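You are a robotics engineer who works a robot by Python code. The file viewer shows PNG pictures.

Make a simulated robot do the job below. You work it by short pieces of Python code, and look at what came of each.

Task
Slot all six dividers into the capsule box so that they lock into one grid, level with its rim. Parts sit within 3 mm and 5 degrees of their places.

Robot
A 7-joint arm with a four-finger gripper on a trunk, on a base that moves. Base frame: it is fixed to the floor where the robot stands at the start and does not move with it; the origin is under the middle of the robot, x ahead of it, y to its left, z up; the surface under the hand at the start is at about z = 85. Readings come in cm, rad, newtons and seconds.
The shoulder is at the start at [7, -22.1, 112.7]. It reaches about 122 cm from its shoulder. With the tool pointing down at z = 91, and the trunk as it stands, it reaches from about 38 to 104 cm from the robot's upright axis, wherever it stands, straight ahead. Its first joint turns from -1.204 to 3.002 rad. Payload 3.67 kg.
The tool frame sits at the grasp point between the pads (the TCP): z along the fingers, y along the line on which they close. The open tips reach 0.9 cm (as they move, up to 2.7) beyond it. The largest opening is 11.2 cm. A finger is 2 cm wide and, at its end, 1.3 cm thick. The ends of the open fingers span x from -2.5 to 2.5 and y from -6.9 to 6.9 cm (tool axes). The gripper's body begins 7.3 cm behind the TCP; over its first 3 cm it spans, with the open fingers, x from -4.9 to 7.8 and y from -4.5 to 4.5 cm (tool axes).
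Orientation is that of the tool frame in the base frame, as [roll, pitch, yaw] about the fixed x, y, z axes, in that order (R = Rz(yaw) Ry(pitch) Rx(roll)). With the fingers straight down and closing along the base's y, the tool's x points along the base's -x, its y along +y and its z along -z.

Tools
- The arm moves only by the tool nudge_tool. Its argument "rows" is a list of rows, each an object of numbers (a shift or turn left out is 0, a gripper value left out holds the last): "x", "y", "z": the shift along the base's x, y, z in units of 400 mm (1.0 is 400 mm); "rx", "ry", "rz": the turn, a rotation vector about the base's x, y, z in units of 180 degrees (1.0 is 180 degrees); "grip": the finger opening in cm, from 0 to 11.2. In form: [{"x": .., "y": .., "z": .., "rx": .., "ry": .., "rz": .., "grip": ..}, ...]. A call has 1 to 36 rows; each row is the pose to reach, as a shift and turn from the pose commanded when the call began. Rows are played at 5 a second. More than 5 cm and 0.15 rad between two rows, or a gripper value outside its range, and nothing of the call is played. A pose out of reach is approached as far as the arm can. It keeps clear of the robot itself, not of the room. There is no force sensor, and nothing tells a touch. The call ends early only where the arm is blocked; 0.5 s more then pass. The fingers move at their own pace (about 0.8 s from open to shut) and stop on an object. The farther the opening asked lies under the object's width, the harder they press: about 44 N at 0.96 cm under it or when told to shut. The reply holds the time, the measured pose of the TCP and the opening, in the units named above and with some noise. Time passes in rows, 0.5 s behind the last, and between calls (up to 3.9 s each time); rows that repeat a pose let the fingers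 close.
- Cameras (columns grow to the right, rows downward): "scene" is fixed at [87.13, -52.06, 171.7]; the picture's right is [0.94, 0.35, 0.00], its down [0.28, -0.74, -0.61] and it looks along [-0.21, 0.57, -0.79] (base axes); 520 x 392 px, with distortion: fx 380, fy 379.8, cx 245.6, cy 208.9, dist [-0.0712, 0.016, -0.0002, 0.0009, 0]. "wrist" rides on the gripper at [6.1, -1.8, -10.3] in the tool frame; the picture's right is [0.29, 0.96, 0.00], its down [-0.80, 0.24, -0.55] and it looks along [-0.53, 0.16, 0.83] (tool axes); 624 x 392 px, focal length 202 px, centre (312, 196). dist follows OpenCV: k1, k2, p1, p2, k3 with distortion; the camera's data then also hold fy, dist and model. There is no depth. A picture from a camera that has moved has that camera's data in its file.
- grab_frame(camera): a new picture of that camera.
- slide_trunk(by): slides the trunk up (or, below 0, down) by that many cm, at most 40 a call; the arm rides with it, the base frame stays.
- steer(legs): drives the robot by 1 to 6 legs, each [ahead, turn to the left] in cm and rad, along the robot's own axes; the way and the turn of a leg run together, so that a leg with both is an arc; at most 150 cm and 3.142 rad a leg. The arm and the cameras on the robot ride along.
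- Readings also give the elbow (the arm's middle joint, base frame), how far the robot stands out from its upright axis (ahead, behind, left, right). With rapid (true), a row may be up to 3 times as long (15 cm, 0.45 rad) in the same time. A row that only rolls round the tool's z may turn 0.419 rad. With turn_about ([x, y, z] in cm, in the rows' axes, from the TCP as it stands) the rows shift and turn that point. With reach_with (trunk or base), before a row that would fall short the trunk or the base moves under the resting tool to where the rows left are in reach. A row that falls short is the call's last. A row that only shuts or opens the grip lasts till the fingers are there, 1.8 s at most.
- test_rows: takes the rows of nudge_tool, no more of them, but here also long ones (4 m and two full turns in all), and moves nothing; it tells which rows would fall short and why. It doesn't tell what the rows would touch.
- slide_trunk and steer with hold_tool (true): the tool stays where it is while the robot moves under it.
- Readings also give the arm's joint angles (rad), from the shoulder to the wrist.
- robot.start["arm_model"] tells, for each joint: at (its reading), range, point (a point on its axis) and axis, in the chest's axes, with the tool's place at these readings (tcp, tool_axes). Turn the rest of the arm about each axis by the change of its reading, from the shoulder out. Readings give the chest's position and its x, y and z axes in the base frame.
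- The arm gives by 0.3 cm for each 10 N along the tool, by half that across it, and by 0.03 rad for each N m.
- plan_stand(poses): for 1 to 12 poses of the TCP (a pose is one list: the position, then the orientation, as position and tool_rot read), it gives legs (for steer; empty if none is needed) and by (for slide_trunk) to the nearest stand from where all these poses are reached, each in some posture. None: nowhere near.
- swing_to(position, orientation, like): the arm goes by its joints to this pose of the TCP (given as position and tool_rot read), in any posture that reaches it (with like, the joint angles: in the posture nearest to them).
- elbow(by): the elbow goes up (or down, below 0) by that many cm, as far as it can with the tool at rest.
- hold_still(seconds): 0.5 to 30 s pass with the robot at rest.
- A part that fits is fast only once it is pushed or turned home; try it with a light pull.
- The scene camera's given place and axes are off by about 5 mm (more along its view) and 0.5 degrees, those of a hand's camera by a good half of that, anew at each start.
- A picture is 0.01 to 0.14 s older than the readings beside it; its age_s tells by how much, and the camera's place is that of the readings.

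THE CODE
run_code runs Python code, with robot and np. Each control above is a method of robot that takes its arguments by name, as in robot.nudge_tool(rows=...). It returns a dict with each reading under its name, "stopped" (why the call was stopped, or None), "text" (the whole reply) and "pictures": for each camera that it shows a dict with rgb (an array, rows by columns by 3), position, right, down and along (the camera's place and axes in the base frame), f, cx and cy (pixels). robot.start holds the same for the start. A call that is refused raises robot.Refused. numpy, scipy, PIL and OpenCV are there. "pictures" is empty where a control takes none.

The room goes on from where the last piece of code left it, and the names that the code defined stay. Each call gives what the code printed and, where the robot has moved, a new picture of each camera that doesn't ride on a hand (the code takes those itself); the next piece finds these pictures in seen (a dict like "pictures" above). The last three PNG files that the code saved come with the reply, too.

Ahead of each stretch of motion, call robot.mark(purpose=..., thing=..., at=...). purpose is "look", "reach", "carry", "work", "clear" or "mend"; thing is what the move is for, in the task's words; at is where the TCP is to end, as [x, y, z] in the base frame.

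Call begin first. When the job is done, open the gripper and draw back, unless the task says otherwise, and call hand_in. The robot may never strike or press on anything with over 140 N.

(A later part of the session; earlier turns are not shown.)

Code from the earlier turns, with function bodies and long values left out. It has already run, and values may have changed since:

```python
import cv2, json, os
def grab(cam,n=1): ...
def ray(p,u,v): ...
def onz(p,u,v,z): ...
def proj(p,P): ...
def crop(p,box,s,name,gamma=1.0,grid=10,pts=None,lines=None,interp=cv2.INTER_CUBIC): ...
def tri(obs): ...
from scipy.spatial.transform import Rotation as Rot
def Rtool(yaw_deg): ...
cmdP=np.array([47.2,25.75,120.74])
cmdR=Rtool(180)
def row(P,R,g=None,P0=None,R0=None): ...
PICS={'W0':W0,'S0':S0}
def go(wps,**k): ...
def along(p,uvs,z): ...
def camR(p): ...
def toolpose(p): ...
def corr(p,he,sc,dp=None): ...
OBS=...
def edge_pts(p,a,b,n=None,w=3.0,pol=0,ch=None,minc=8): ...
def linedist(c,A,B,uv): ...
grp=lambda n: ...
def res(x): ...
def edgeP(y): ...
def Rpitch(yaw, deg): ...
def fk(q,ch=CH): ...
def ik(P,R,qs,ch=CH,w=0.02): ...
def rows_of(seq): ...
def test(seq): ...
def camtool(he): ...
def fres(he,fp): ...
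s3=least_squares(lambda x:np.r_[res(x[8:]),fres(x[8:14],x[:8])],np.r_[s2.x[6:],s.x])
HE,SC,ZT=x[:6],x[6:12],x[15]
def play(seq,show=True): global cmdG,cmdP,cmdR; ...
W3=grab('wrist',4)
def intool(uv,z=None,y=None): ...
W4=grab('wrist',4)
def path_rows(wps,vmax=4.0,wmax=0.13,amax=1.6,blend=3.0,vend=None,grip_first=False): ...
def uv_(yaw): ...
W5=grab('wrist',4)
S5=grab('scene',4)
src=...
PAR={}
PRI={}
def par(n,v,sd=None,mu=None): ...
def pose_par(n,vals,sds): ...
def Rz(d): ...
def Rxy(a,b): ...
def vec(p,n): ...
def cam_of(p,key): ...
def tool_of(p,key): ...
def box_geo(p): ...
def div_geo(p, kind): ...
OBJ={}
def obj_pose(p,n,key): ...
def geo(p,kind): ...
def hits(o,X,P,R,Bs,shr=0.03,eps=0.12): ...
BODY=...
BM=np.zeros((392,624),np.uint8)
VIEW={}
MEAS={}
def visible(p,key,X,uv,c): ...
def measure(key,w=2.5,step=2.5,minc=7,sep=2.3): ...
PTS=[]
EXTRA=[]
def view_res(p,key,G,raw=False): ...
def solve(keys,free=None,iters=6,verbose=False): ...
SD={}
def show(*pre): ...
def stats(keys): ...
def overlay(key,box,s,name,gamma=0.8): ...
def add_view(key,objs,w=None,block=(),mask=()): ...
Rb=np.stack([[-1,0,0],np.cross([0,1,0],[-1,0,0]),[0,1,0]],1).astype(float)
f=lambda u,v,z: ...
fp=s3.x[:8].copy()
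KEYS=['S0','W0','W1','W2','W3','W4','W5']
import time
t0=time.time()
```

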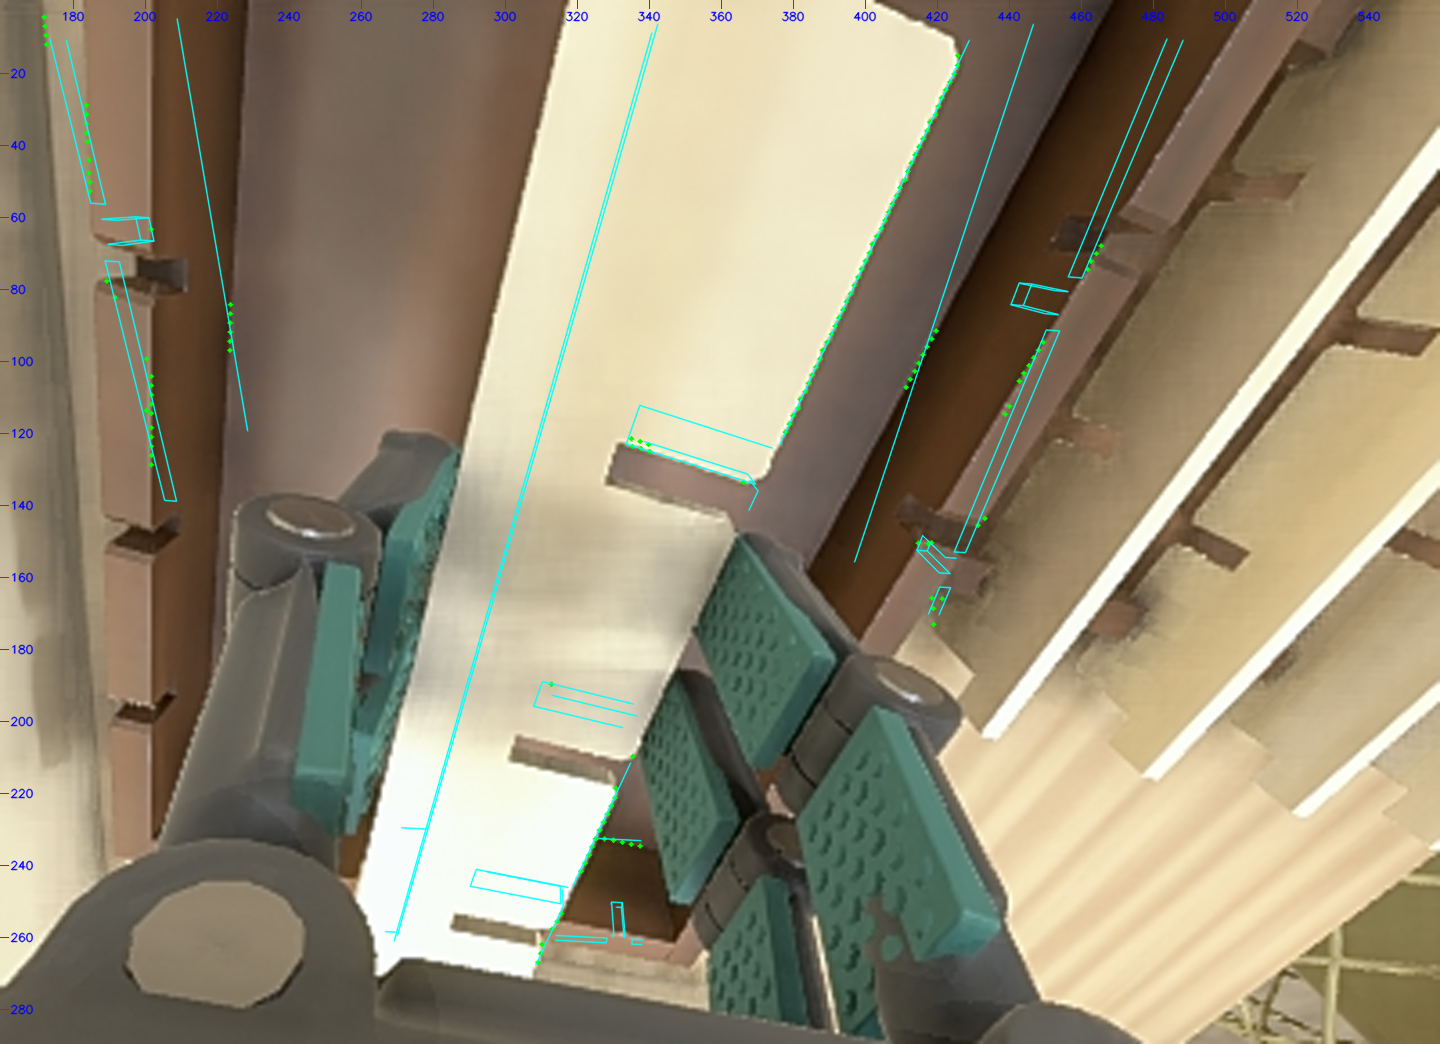

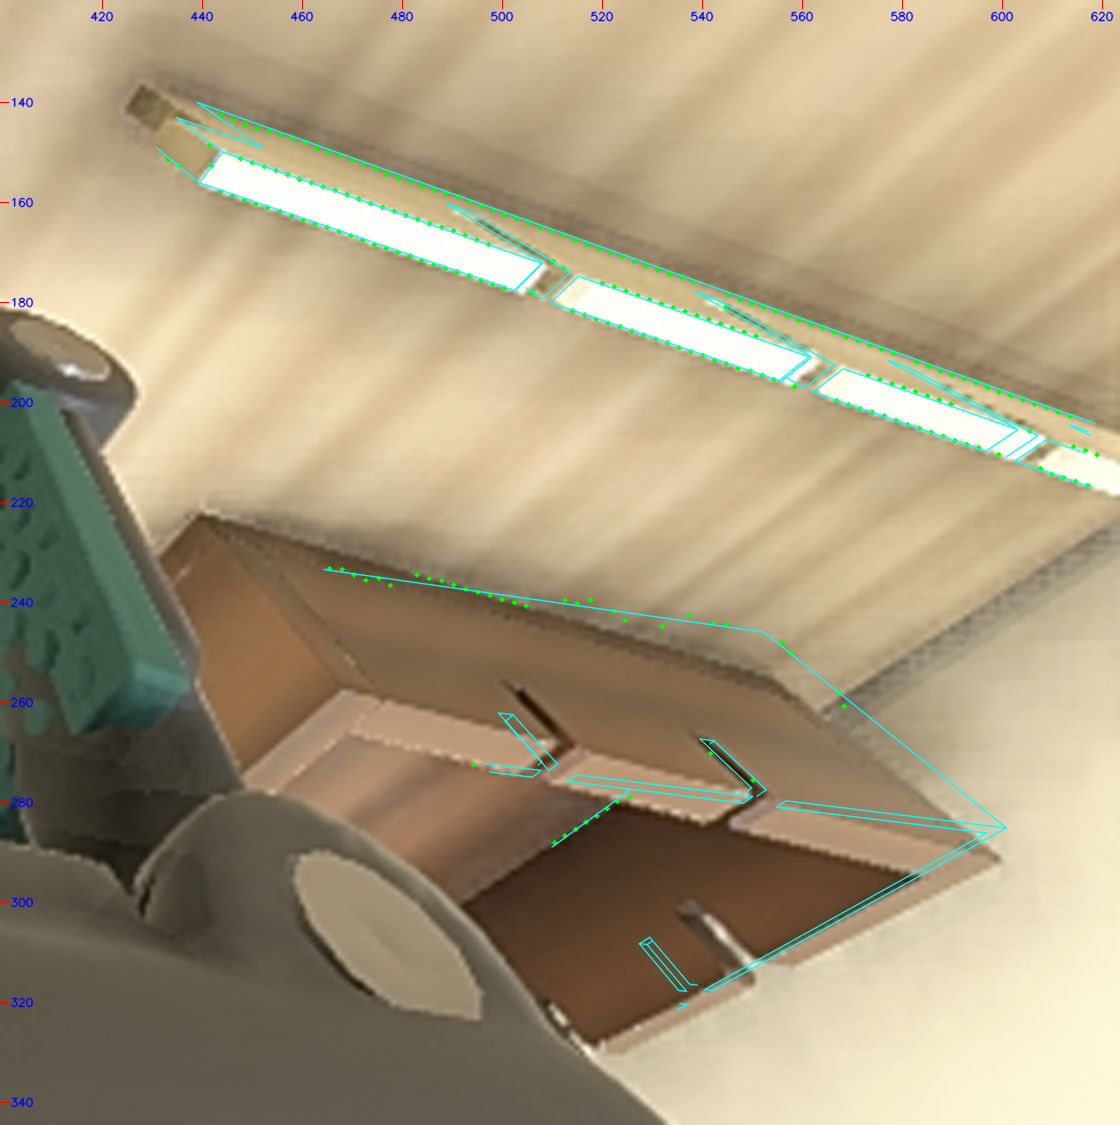

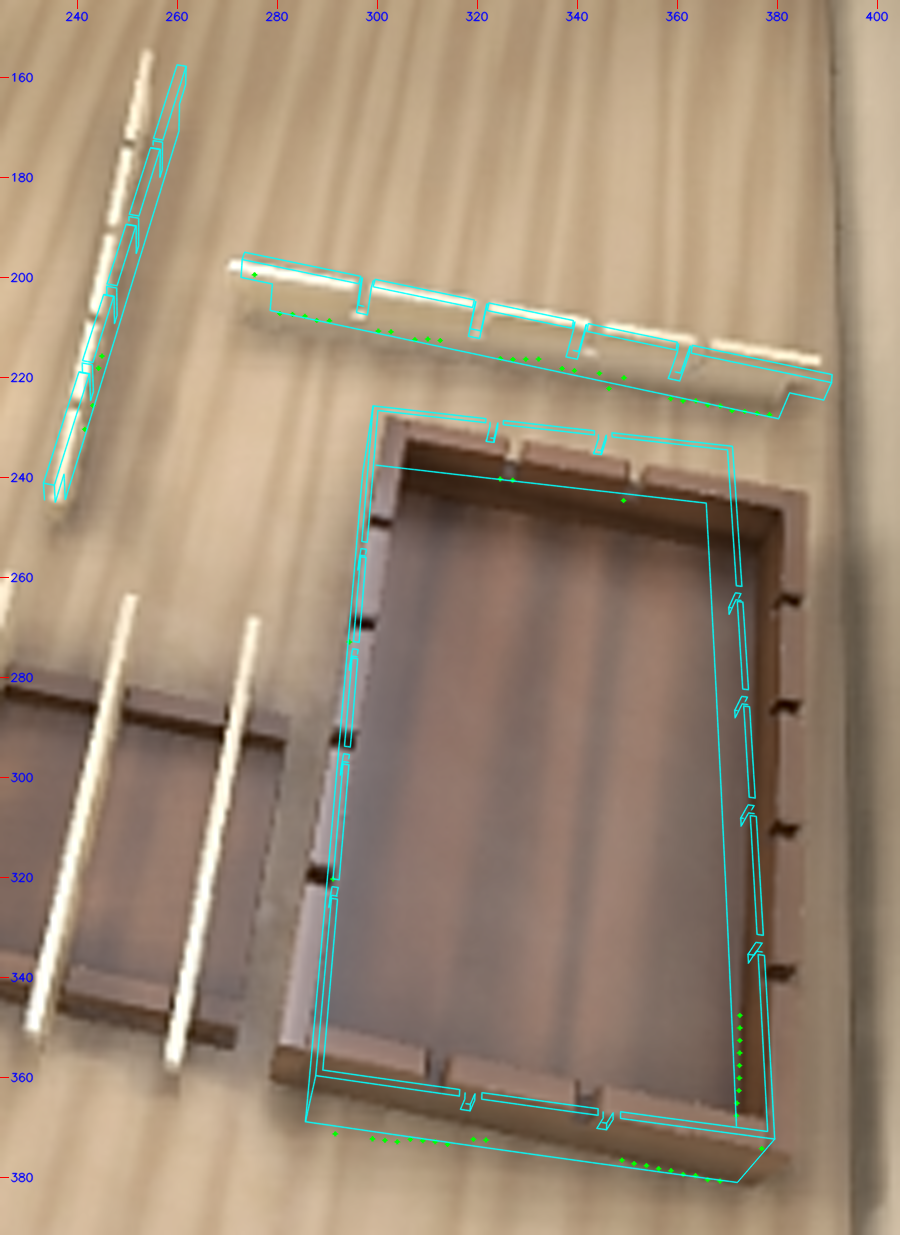

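```python
for i,(k,n,fn,uv,sd) in enumerate(PTS):
    if k=='W5' and uv[0]>400:
        u,v,z=[c.cell_contents for c in fn.__closure__]
        PTS[i]=(k,n,f(u,v.replace('nv2','nv1').replace('nv3','nv2'),z),uv,sd)
for n in PRI: PAR[n]=PRI[n][0]
for i,v in enumerate(fp): PAR['fp%d'%i]=v
MEAS.clear()
solve(KEYS); show('he','sc','zt','box','W','L','wt','n','A_','B_','H'); show('dW')
for k,n,fn,uv,sd in PTS:
    P,R=obj_pose(PAR,n,k); e=proj(cam_of(PAR,k),P+R@np.array(fn(PAR)))[0]-uv
    if np.abs(e).max()>1.2: print(k,n,[c.cell_contents for c in fn.__closure__],uv,e)
for it in range(3):
    for k in KEYS: measure(k,w=2.5 if it<2 else 1.5)
    solve(KEYS); stats(KEYS)
show(*[n for n in PAR if not n.startswith(('dW','s1','s2','s3','s4'))]); show('dW')
overlay('W5',(160,0,560,290),3.6,'a.png'); overlay('W4',(400,120,624,345),5,'b.png'); overlay('S0',(225,145,405,392),5,'c.png')
```

```text
hex -0.12±0.04; hey -0.32±0.02; hez 0.20±0.07; herx -0.03±0.11; hery 0.33±0.08; herz 0.03±0.08; scx 0.22±0.40; scy -0.02±0.33; scz 0.10±0.36; scrx -0.63±0.24; scry -0.10±0.23; scrz 0.15±0.18; zt 85.03±0.09; boxx 94.43±0.07; boxy -10.76±0.06; boxz 91.11±0.08; boxrz 7.40±0.12; W 21.30±0.07; L 32.29±0.10; wt 1.14±0.03; nd 1.80±0.06; nu1 -4.02±0.08; nu2 2.16±0.09; nv1 -8.63±0.05; nv2 -1.99±0.05; nv3 4.19±0.06; nv4 9.89±0.07; H 4.79±0.07; Ll 32.22±0.12; Lbl 30.10±0.50; Ls 21.30±0.50; Lbs 18.80±0.50; A_x 86.74±0.09; A_y 13.82±0.06; A_z 89.82±0.09; A_rz 8.31±0.18; B_x 64.35±0.06; B_y 9.74±0.06; B_z 89.82±0.09; B_rz -78.87±0.21
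dW0x 0.02±0.06; dW0y -0.00±0.06; dW0z -0.00±0.06; dW0rx 0.02±0.08; dW0ry -0.02±0.08; dW0rz 0.04±0.08; dW1x 0.03±0.05; dW1y -0.02±0.05; dW1z 0.04±0.05; dW1rx -0.02±0.09; dW1ry -0.05±0.08; dW1rz 0.01±0.08; dW2x -0.04±0.05; dW2y 0.04±0.05; dW2z -0.02±0.05; dW2rx 0.02±0.10; dW2ry -0.02±0.08; dW2rz 0.03±0.08; dW3x 0.01±0.06; dW3y 0.02±0.05; dW3z -0.02±0.05; dW3rx 0.08±0.10; dW3ry 0.04±0.09; dW3rz -0.01±0.09; dW4x -0.01±0.06; dW4y -0.01±0.05; dW4z 0.01±0.05; dW4rx -0.02±0.09; dW4ry 0.01±0.07; dW4rz -0.01±0.08; dW5x -0.01±0.06; dW5y -0.04±0.05; dW5z -0.01±0.05; dW5rx -0.00±0.09; dW5ry -0.00±0.09; dW5rz 0.03±0.09
W5 box ['W/2', 'nv2-bnw/2', '-nd'] [197.3  70.3] [-0.3  -3.02]
W3 box ['-W/2', 'L/2', '0'] [581.  320.3] [3.14 0.8 ]
W3 box ['-W/2', 'L/2', 'zt-boxz'] [508.7 251.5] [ 1.42 -0.44]
W3 box ['-W/2+wt', 'L/2-wt', '0'] [583.  331.7] [-4.22 -0.78]
S0 346 med 0.13 | W0 13 med 0.37 | W1 482 med 0.11 | W2 409 med 0.11 | W3 188 med 0.10 | W4 505 med 0.13 | W5 557 med 0.10 | 
S0 339 med 0.14 | W0 13 med 0.28 | W1 484 med 0.10 | W2 413 med 0.10 | W3 201 med 0.11 | W4 503 med 0.11 | W5 573 med 0.09 | 
S0 329 med 0.14 | W0 12 med 0.24 | W1 482 med 0.10 | W2 420 med 0.10 | W3 203 med 0.11 | W4 539 med 0.11 | W5 588 med 0.08 | 
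hex -0.10±0.03; hey -0.33±0.02; hez 0.19±0.06; herx -0.06±0.06; hery 0.39±0.07; herz 0.02±0.07; scx 0.04±0.23; scy 0.02±0.20; scz 0.24±0.22; scrx -0.71±0.13; scry 0.00±0.13; scrz 0.13±0.11; biasW 0.12±0.02; biasS -0.09±0.04; zt 85.18±0.07; boxx 94.44±0.05; boxy -10.76±0.05; boxz 91.16±0.07; boxrz 7.36±0.08; W 21.39±0.04; L 32.39±0.06; wt 1.18±0.01; D 4.97±0.02; bnw 0.71±0.01; nd 1.87±0.02; bch 0.20±0.01; nu1 -4.02±0.02; nu2 2.20±0.03; nv1 -8.62±0.02; nv2 -2.01±0.02; nv3 4.20±0.02; nv4 9.90±0.03; t 0.58±0.00; H 4.61±0.03; eh 1.72±0.05; dnw 0.74±0.01; dch 0.18±0.01; dnd 2.57±0.01; Ll 32.29±0.07; Lbl 29.93±0.08; Ls 21.30±0.50; Lbs 18.80±0.50; A_x 86.83±0.05; A_y 13.87±0.04; A_z 89.79±0.07; A_rz 8.38±0.08; B_x 64.30±0.04; B_y 9.75±0.04; B_z 89.79±0.07; B_rz -78.92±0.09; Bfx 1.07±0.03; Bfy 2.48±0.01; Bfz 2.50±0.06; Bfrx 0.16±0.56; Bfry 0.21±0.10; Bfrz -0.21±0.14; fp0 2.48±0.01; fp1 0.52±0.01; fp2 0.90±0.05; fp3 2.66±0.07; fp4 2.67±0.07; fp5 11.22±0.04; fp6 4.00±0.04; fp7 3.16±0.03
dW0x 0.01±0.05; dW0y -0.01±0.05; dW0z 0.00±0.06; dW0rx -0.03±0.08; dW0ry -0.04±0.07; dW0rz 0.01±0.07; dW1x 0.02±0.04; dW1y -0.06±0.04; dW1z 0.03±0.04; dW1rx 0.08±0.07; dW1ry 0.02±0.06; dW1rz 0.06±0.05; dW2x -0.00±0.03; dW2y 0.09±0.03; dW2z -0.06±0.04; dW2rx 0.01±0.07; dW2ry -0.05±0.06; dW2rz -0.01±0.05; dW3x 0.01±0.04; dW3y 0.06±0.03; dW3z 0.04±0.04; dW3rx 0.12±0.07; dW3ry -0.01±0.07; dW3rz 0.10±0.05; dW4x -0.02±0.04; dW4y -0.02±0.03; dW4z -0.02±0.04; dW4rx -0.03±0.07; dW4ry -0.04±0.06; dW4rz 0.01±0.05; dW5x -0.01±0.05; dW5y -0.05±0.05; dW5z -0.00±0.04; dW5rx 0.06±0.07; dW5ry -0.02±0.07; dW5rz -0.04±0.05
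at 15 s; pictures: a.png, b.png, c.png
```

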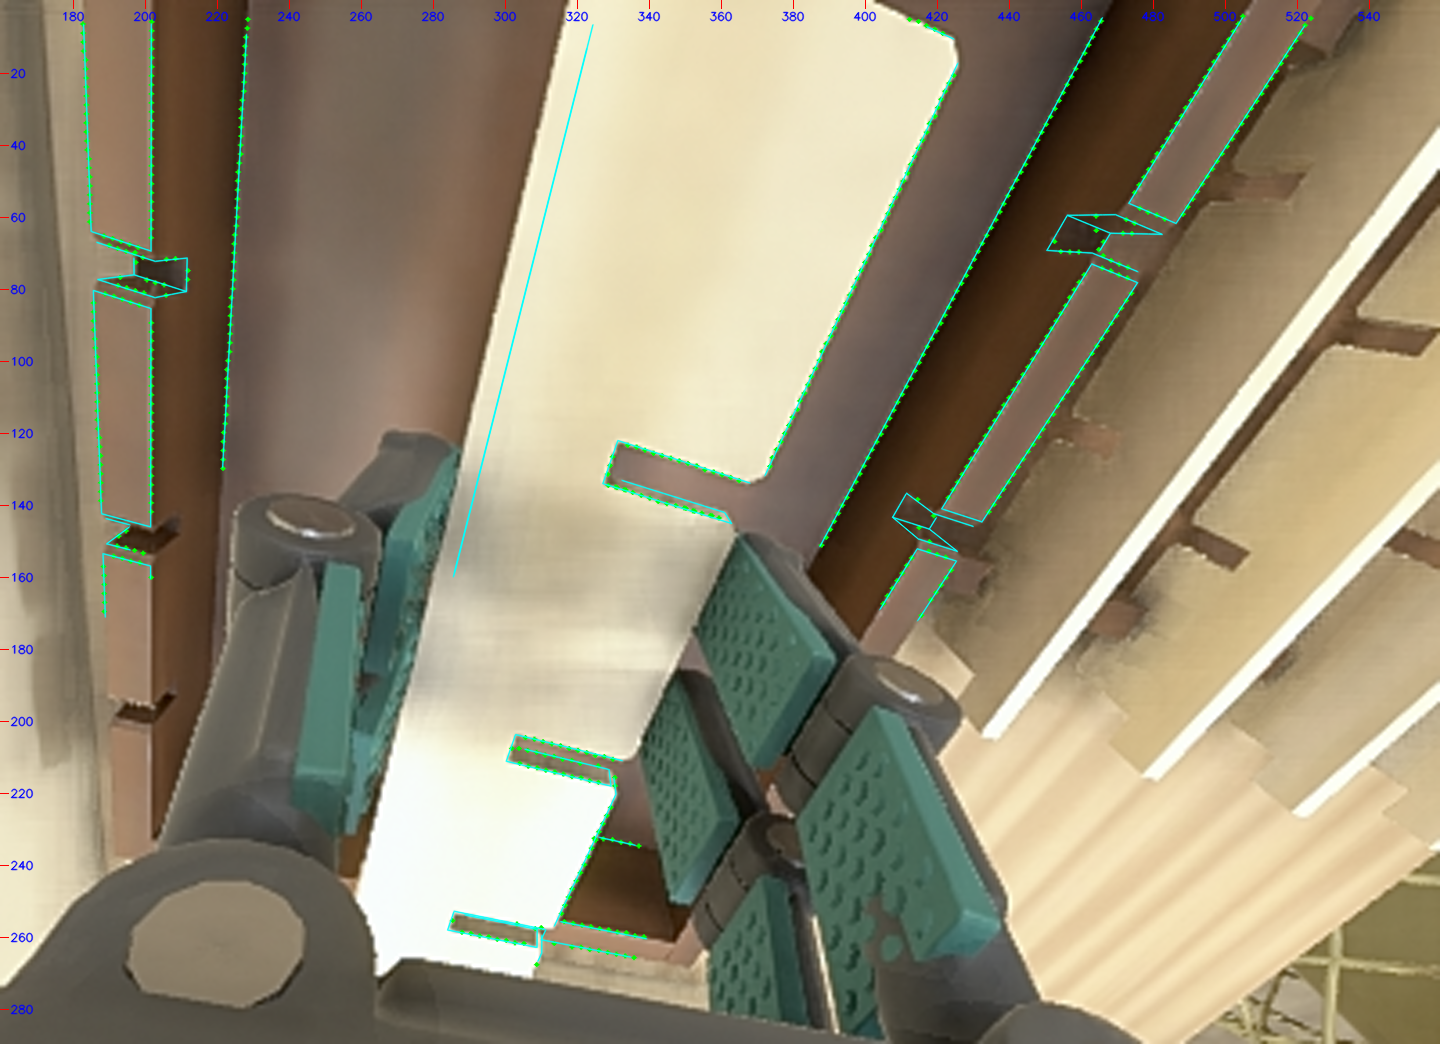

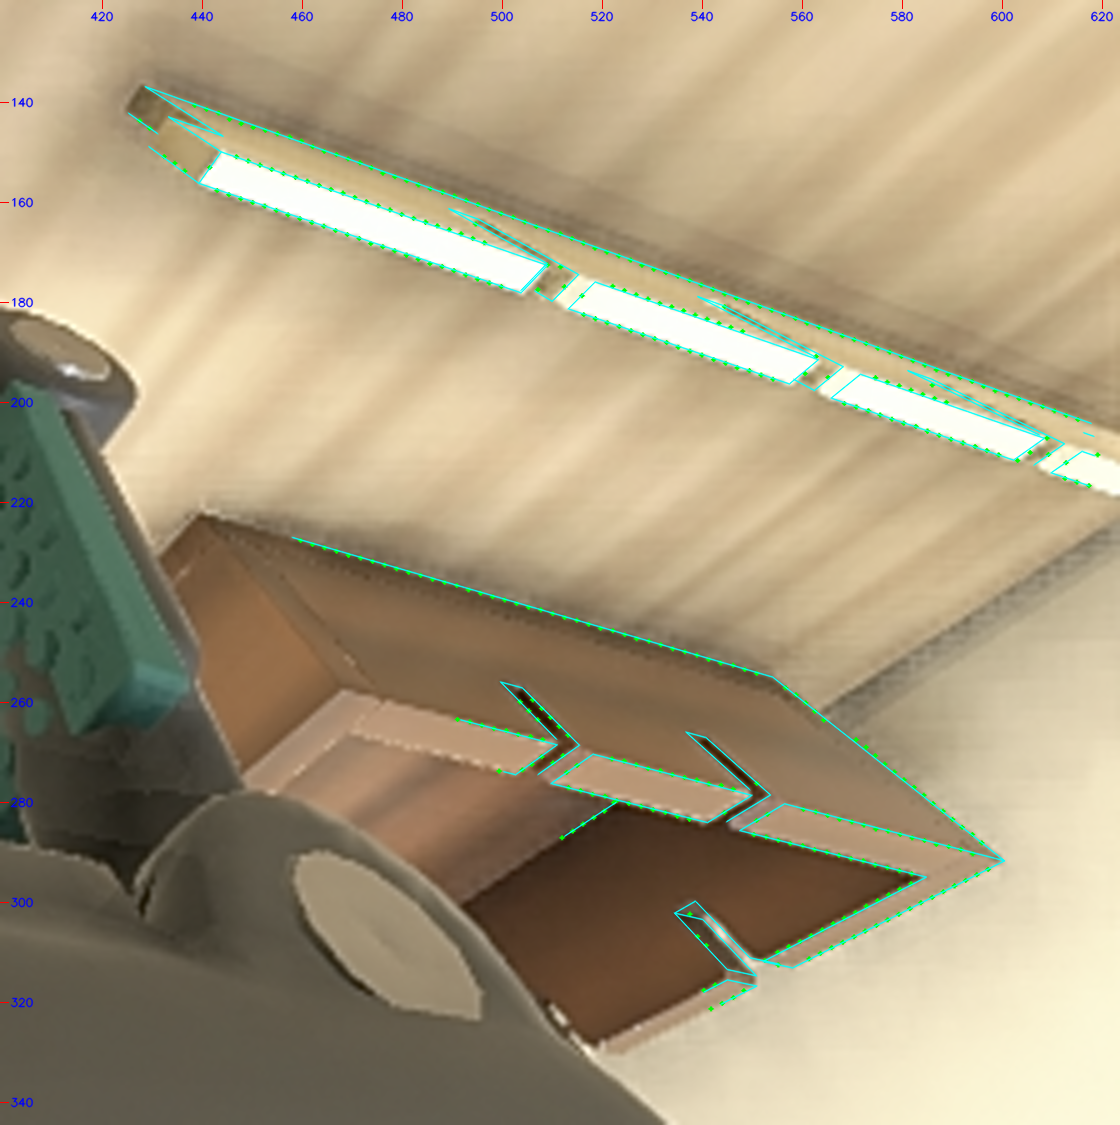

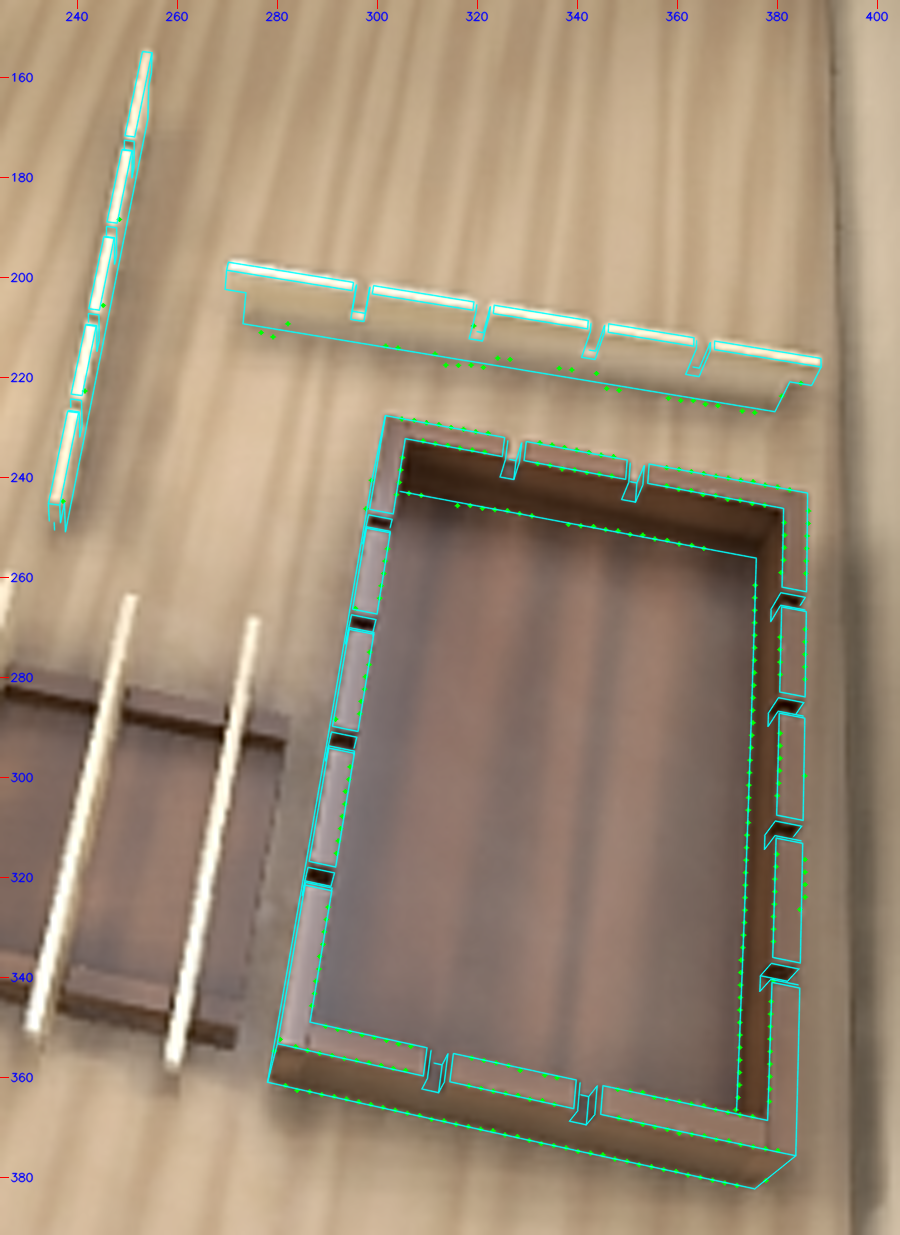

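```python
crop(W3,(505,105,624,185),10,'a.png',1.0)
crop(W5,(400,150,580,245),8,'b.png',1.5)
crop(S5,(310,335,360,372),20,'c.png',1.0)
```

```text
at 15 s; pictures: a.png, b.png, c.png
```

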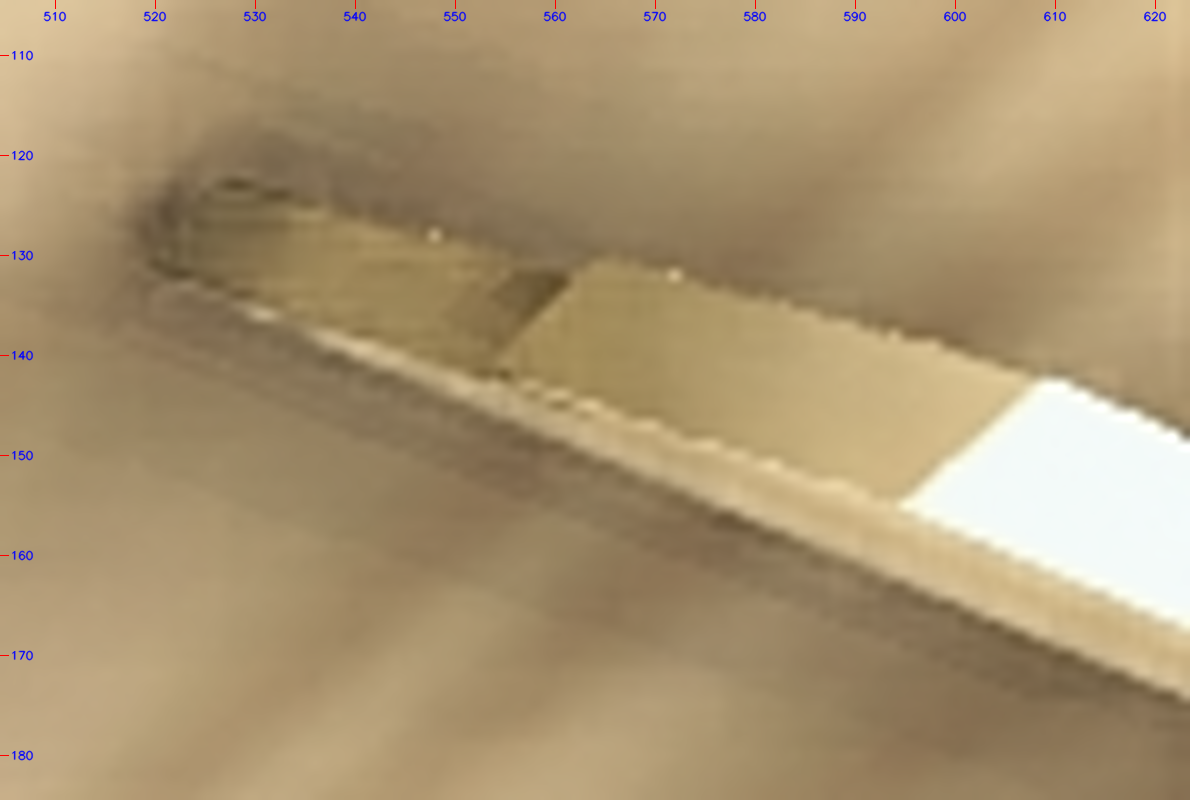

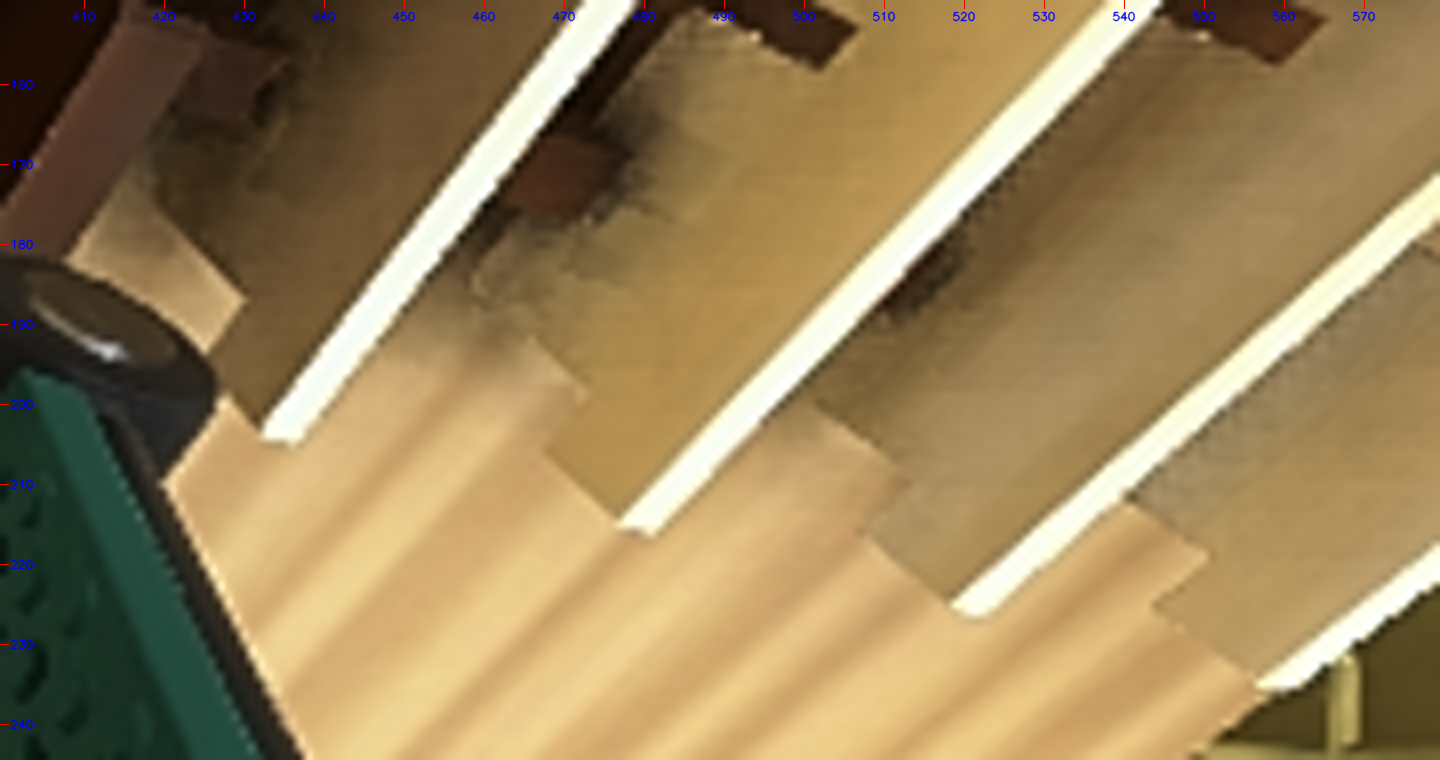

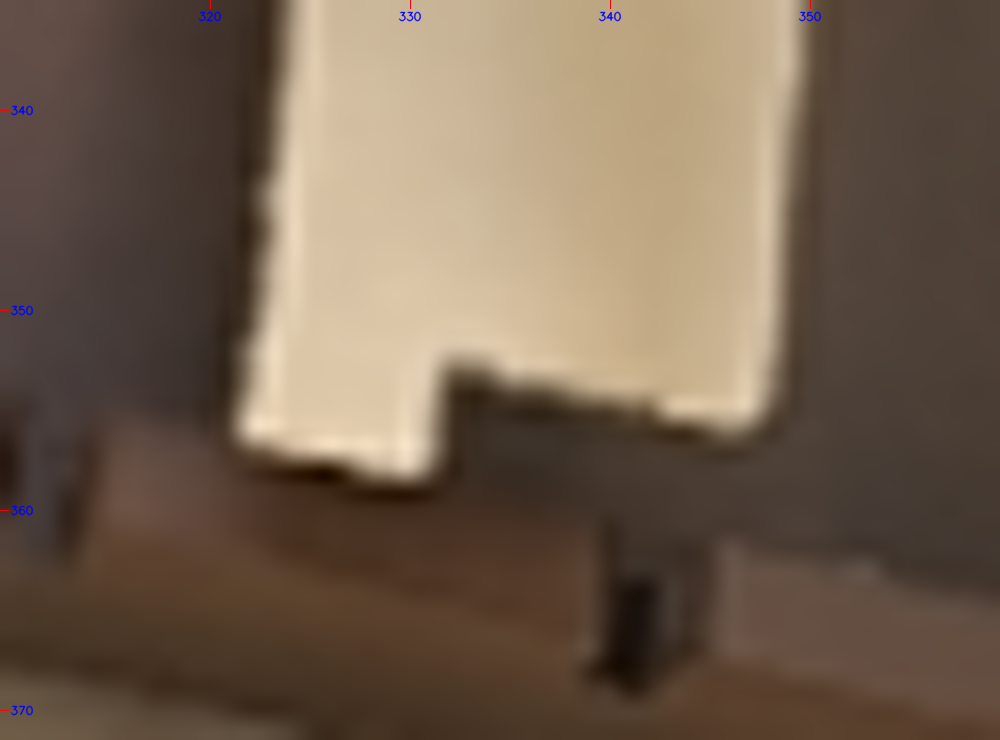

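```python
_tool_of=tool_of
def tool_of(p,key): return _tool_of(p,'W'+key[1:])
PTS=[x for x in PTS if not (x[0]=='W3' or (x[0]=='W5' and abs(x[3][0]-197.3)<0.01))]
PTS=[(k,n,fn,uv,1.2) for k,n,fn,uv,sd in PTS]
EXTRA[1]=lambda p:np.array([(p['A_z']-p['B_z'])/0.01,(p['L']-p['Ll'])/0.1,(p['W']-p['Ls'])/0.1])
PAR['H']=4.95
_measure=measure
def measure(key,**k):
    _measure(key,**k)
    for n in list(MEAS[key]):
        if n in ('A_','B_','box'):
            E=geo(PAR,OBJ[n][0])[0]; zmin=E[:,:,2].min(); j=MEAS[key][n][0]; keep=~((E[j][:,:,2]<zmin+0.01).all(1))
            MEAS[key][n]=tuple(a[keep] for a in MEAS[key][n])
add_view('S5',['box','Bf'],mask=[[(0,0),(520,0),(520,245),(386,245),(380,292),(358,298),(322,292),(320,250),(330,240),(300,234),(0,230)]])
KEYS.append('S5')
for it in range(3):
    for k in KEYS: measure(k,w=2.0 if it<1 else 1.5)
    solve(KEYS); stats(KEYS)
show(*[n for n in PAR if not n.startswith(('dW','s1','s2','s3','s4','fp'))]); show('dW')
def rel(n,key):
    Pb,Rb=obj_pose(PAR,'box',key); P,R=obj_pose(PAR,n,key) if n!='tool' else tool_of(PAR,key)
    return (P-Pb)@Rb,Rb.T@R
print(rel('Bf','W5'));print(rel('tool','W5'))
c5=cam_of(PAR,'W5'); Pb,Rb=obj_pose(PAR,'box','W5')
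print('wall',[(onz(c5,*uv,85)-Pb)@Rb for uv in [(171,0),(177.5,80),(184,160)]])
overlay('S5',(270,225,400,392),7,'c.png')
```

```text
S0 260 med 0.12 | W0 5 med 0.22 | W1 330 med 0.07 | W2 312 med 0.08 | W3 131 med 0.12 | W4 430 med 0.10 | W5 593 med 0.08 | S5 205 med 0.13 | 
S0 257 med 0.12 | W0 5 med 0.20 | W1 327 med 0.07 | W2 308 med 0.08 | W3 135 med 0.12 | W4 427 med 0.10 | W5 593 med 0.08 | S5 202 med 0.13 | 
S0 259 med 0.12 | W0 5 med 0.21 | W1 327 med 0.07 | W2 308 med 0.08 | W3 135 med 0.12 | W4 427 med 0.10 | W5 594 med 0.08 | S5 202 med 0.13 | 
hex -0.08±0.03; hey -0.32±0.02; hez 0.18±0.06; herx -0.11±0.06; hery 0.30±0.07; herz 0.04±0.07; scx -0.10±0.20; scy 0.02±0.20; scz -0.02±0.21; scrx -0.65±0.13; scry 0.07±0.12; scrz 0.14±0.11; biasW 0.12±0.02; biasS -0.05±0.03; zt 85.19±0.12; boxx 94.36±0.03; boxy -10.78±0.05; boxz 91.17±0.07; boxrz 7.30±0.08; W 21.37±0.04; L 32.33±0.06; wt 1.18±0.01; D 4.96±0.02; bnw 0.71±0.01; nd 1.88±0.02; bch 0.20±0.01; nu1 -4.00±0.02; nu2 2.21±0.03; nv1 -8.62±0.02; nv2 -2.02±0.02; nv3 4.19±0.02; nv4 9.89±0.03; t 0.58±0.00; H 4.94±0.02; eh 1.74±0.05; dnw 0.74±0.01; dch 0.19±0.01; dnd 2.57±0.01; Ll 32.25±0.06; Lbl 29.90±0.07; Ls 21.37±0.11; Lbs 18.80±0.50; A_x 86.81±0.05; A_y 13.82±0.04; A_z 89.80±0.07; A_rz 8.31±0.08; B_x 64.29±0.04; B_y 9.74±0.04; B_z 89.80±0.07; B_rz -78.99±0.09; Bfx 1.07±0.03; Bfy 2.48±0.01; Bfz 2.47±0.06; Bfrx 0.14±0.55; Bfry 0.24±0.10; Bfrz -0.21±0.14
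dW0x -0.00±0.05; dW0y -0.01±0.05; dW0z -0.01±0.06; dW0rx -0.02±0.08; dW0ry 0.03±0.08; dW0rz 0.01±0.08; dW1x 0.03±0.04; dW1y -0.05±0.04; dW1z 0.02±0.05; dW1rx 0.04±0.08; dW1ry 0.04±0.06; dW1rz 0.04±0.05; dW2x -0.01±0.03; dW2y 0.08±0.03; dW2z -0.06±0.04; dW2rx 0.01±0.08; dW2ry -0.05±0.06; dW2rz -0.04±0.05; dW3x -0.00±0.04; dW3y 0.06±0.04; dW3z 0.07±0.04; dW3rx 0.03±0.08; dW3ry -0.00±0.08; dW3rz 0.10±0.05; dW4x -0.01±0.04; dW4y -0.02±0.03; dW4z -0.02±0.04; dW4rx -0.05±0.07; dW4ry -0.04±0.06; dW4rz -0.02±0.05; dW5x -0.08±0.04; dW5y -0.05±0.05; dW5z -0.02±0.04; dW5rx -0.02±0.07; dW5ry 0.04±0.07; dW5rz -0.04±0.05
(array([-2.77, -0.52,  5.32]), array([[ 0., -0., -1.],
       [ 1., -0.,  0.],
       [-0., -1.,  0.]]))
(array([-0.29,  0.56,  7.79]), array([[ 0., -1.,  0.],
       [-1., -0., -0.],
       [ 0., -0., -1.]]))
wall [array([14.69, -6.15, -6.17]), array([14.52,  0.12, -6.17]), array([14.27,  9.34, -6.17])]
at 15 s; pictures: c.png
```

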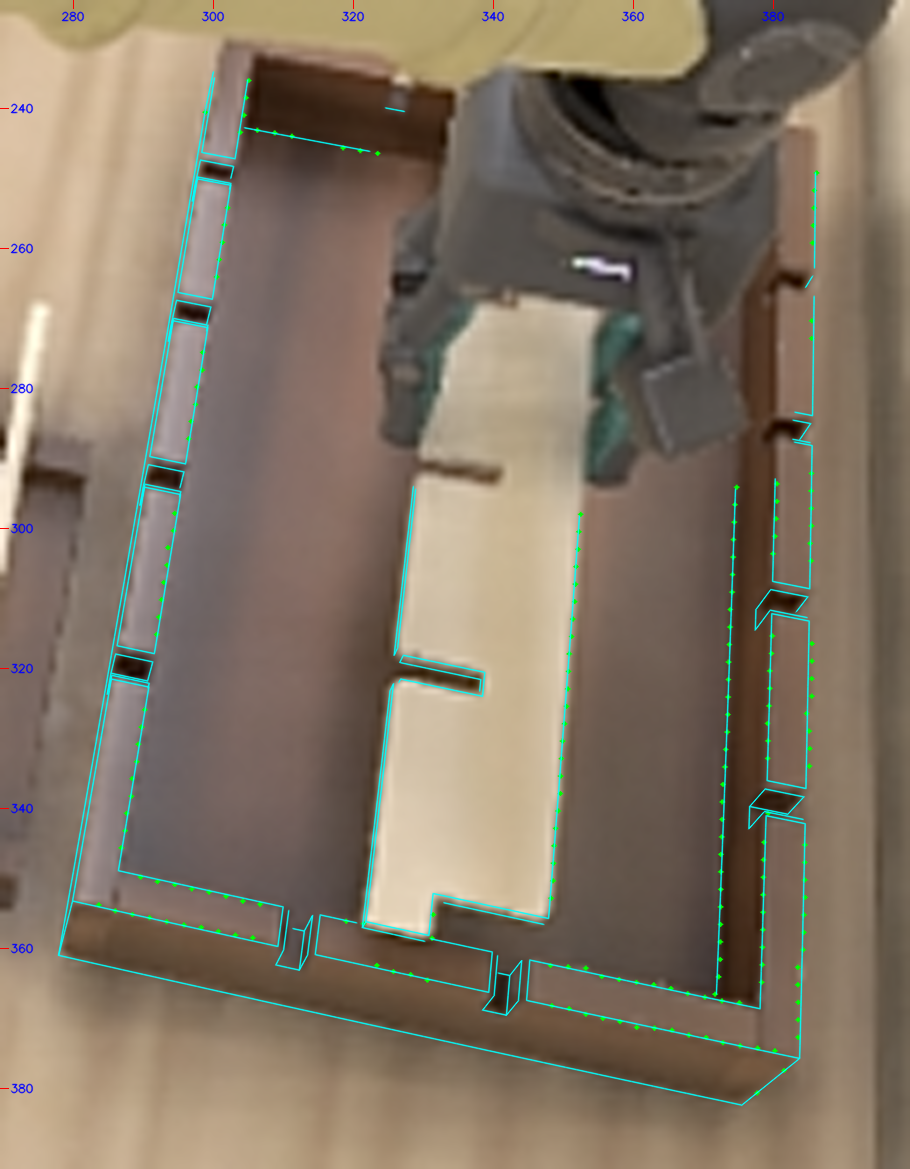

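```python
np.set_printoptions(precision=3,suppress=True,linewidth=150)
def inhand(n):
    v=vec(PAR,n); return v[:3],OBJ[n][2]@Rz(v[5])@Rxy(v[3],v[4])
def tool_for(n,Pd,Rd):
    """true tool pose that puts held part n at (Pd,Rd) in the box frame"""
    Pb,Rb=obj_pose(PAR,'box',None); ph,Rh=inhand(n)
    Rt=Rb@Rd@Rh.T; return Pb+Rb@Pd-Rt@ph,Rt
def offs(key):
    P,R=tool_of(PAR,key); return cmdP-P,cmdR@R.T
def tilted(th,upiv,h):
    t=np.radians(th); zd=np.array([-np.cos(t),0,np.sin(t)]); xd=np.array([0,1.,0]); Rd=np.stack([xd,np.cross(zd,xd),zd],1)
    return np.array([upiv,0,h])-Rd@np.array([0,PAR['t']/2,-1.8]),Rd
dP,dR=offs('W5'); print(dP,np.degrees(Rot.from_matrix(dR).as_rotvec()))
P,R=tool_for('Bf',*tilted(35,-7.0,2.25)); print(P,R)
Pe,Re=tool_for('Bf',*tilted(35,-7.0,0.05))
print('wrist centre in box frame',(P-22.15*R[:,2]-Pb)@Rb)
seq=path_rows([(P+dP,dR@R,4.3)],wmax=0.11,amax=1.0,vend=0.8)
print(test(seq+[(Pe+dP,dR@Re,4.3)]))
robot.mark(purpose='mend',thing='fallen long divider',at=Pe.tolist())
r=play(seq); print(r['text'])
def snap(i,objs,w,sobjs=None,mask=(),block=()):
    PICS['W%s'%i]=grab('wrist',3); PICS['S%s'%i]=grab('scene',4); add_view('W%s'%i,objs,w,block=block); KEYS.append('W%s'%i)
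    if sobjs: add_view('S%s'%i,sobjs,mask=mask,block=block); KEYS.append('S%s'%i)
    P,R=toolpose(PICS['W%s'%i]); print('cam-derived minus commanded',P-cmdP,np.degrees(Rot.from_matrix(R@cmdR.T).as_rotvec()))
snap(6,['box','Bf'],5)
measure('W6'); overlay('W6',(0,0,624,392),2.4,'a.png'); crop(PICS['S6'],(265,190,420,392),6,'b.png',0.8)
```

```text
[ 0.047 -0.124  0.032] [ 0.209  0.087 -0.056]
[ 89.391 -10.321  95.309] [[ 0.133 -0.813 -0.566]
 [-0.991 -0.108 -0.076]
 [ 0.001  0.572 -0.821]]
wrist centre in box frame [ 7.794  1.168 22.309]
every row is in reach
10 rows; stopped None | cmd [ 89.438 -10.446  95.342] yaw -82.43 | pos [89.48, -10.44, 95.35] [2.531, 0.003, -1.441] w 5.0 t 17.6
time_s: 17.6
position: [89.48, -10.44, 95.35]
tool_rot: [2.531, 0.003, -1.441]
gripper_width: 5.0
joint angles: [1.847, 0.089, 0.702, 0.731, 2.571, 1.876, 1.833]
elbow: [57.89, -24.42, 124.16]
joints allow a turn about the tool's z of: [1.222, -4.887]
trunk travel left (down, up): [-57.5, 26.5]
robot x, y, heading: [0.29, -0.19, 0.001]
stands out: [108.5, 28.0, 30.0, 33.9]
chest position: [-0.0, 0.08, 112.77]
chest axes: [[1.0, 0.0, -0.0004], [0.0, 1.0, 0.0002], [0.0004, -0.0002, 1.0]]
cam-derived minus commanded [ 0.069 -0.051  0.085] [ 0.072 -0.097 -0.101]
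at 18 s; pictures: scene, a.png, b.png
```

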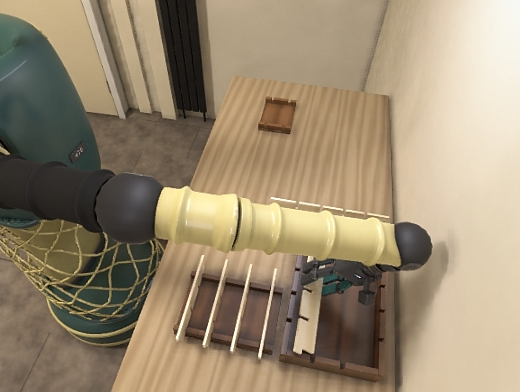

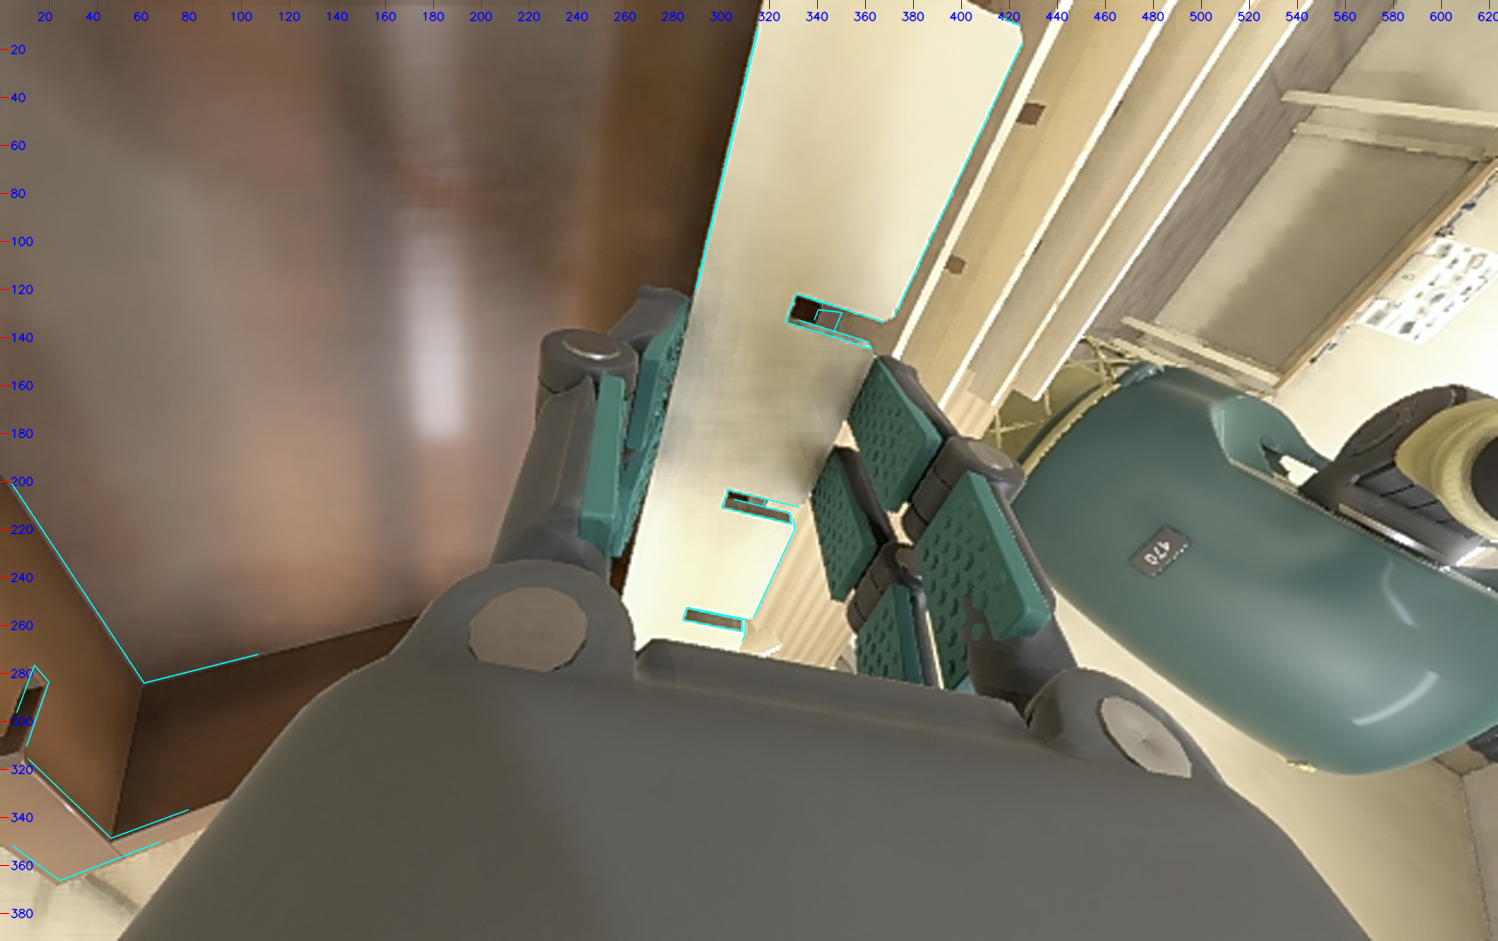

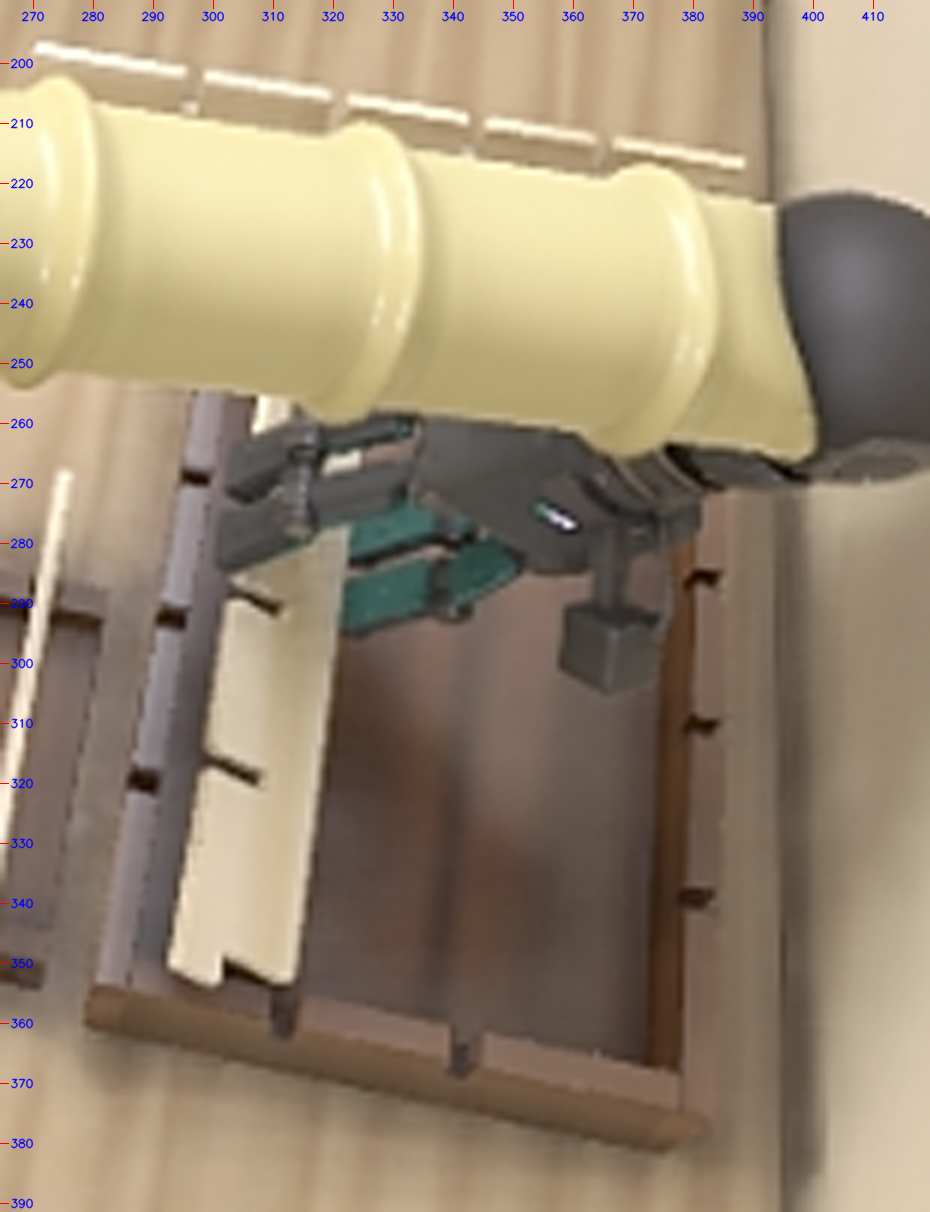

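```python
add_view('S6',['box','Bf'],mask=[[(0,0),(520,0),(520,275),(385,275),(380,308),(355,308),(350,296),(322,299),(320,283),(300,288),(297,258),(0,250)]]); KEYS.append('S6')
def refit(new,n=2,free=None,w0=2.5):
    for it in range(n):
        for k in new: measure(k,w=w0 if it==0 else 1.5)
        solve(KEYS,free=free)
    stats(new)
def rep(n,key):
    P,R=rel(n,key); L=PAR['Ll' if OBJ[n][0]=='long' else 'Ls']/2
    print(n,key,'in box: centre top',P,'| ends',P-R[:,0]*L,P+R[:,0]*L,'| up',R[:,2])
refit(['W6','S6'],3)
show('he','box','Bf','dW6','dW5','L','nv','eh'); rep('Bf','W6'); print(offs('W6')[0])
P,R=rel('Bf','W6'); print('lower corners',[P+R@[s_*PAR['Lbl']/2,0.3,-PAR['H']] for s_ in (-1,1)],'inner',PAR['L']/2-PAR['wt'],'pivots',[P+R@[s_*15.6,0.3,-1.8] for s_ in (-1,1)])
overlay('S6',(270,280,340,370),12,'b.png'); overlay('W6',(0,190,200,392),5,'a.png')
```

```text
W6 265 med 0.09 | S6 149 med 0.13 | 
hex -0.08±0.03; hey -0.32±0.02; hez 0.11±0.05; herx -0.10±0.06; hery 0.28±0.06; herz 0.12±0.06; boxx 94.31±0.03; boxy -10.85±0.04; boxz 91.26±0.05; boxrz 7.21±0.07; L 32.36±0.05; nv1 -8.62±0.02; nv2 -2.03±0.02; nv3 4.18±0.02; nv4 9.88±0.02; eh 1.75±0.04; Ll 32.26±0.06; Lbl 29.91±0.07; Ls 21.39±0.10; Lbs 18.80±0.50; Bfx 1.06±0.03; Bfy 2.47±0.01; Bfz 2.40±0.05; Bfrx -0.30±0.43; Bfry 0.32±0.08; Bfrz -0.15±0.12; dW5x -0.12±0.03; dW5y -0.11±0.04; dW5z 0.01±0.04; dW5rx -0.02±0.07; dW5ry 0.06±0.07; dW5rz -0.07±0.05; dW6x -0.07±0.04; dW6y 0.05±0.04; dW6z -0.09±0.04; dW6rx -0.05±0.07; dW6ry 0.04±0.08; dW6rz -0.01±0.08
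Bf W6 in box: centre top [-8.191 -0.065  3.511] | ends [ -8.22  -16.196   3.471] [-8.162 16.066  3.55 ] | up [-0.823  0.     0.567]
[0.006 0.007 0.006]
lower corners [array([ -4.32 , -15.022,   0.424]), array([-4.267, 14.892,  0.497])] inner 14.99836996574443 pivots [array([ -6.907, -15.664,   2.204]), array([-6.851, 15.535,  2.281])]
at 18 s; pictures: b.png, a.png
```

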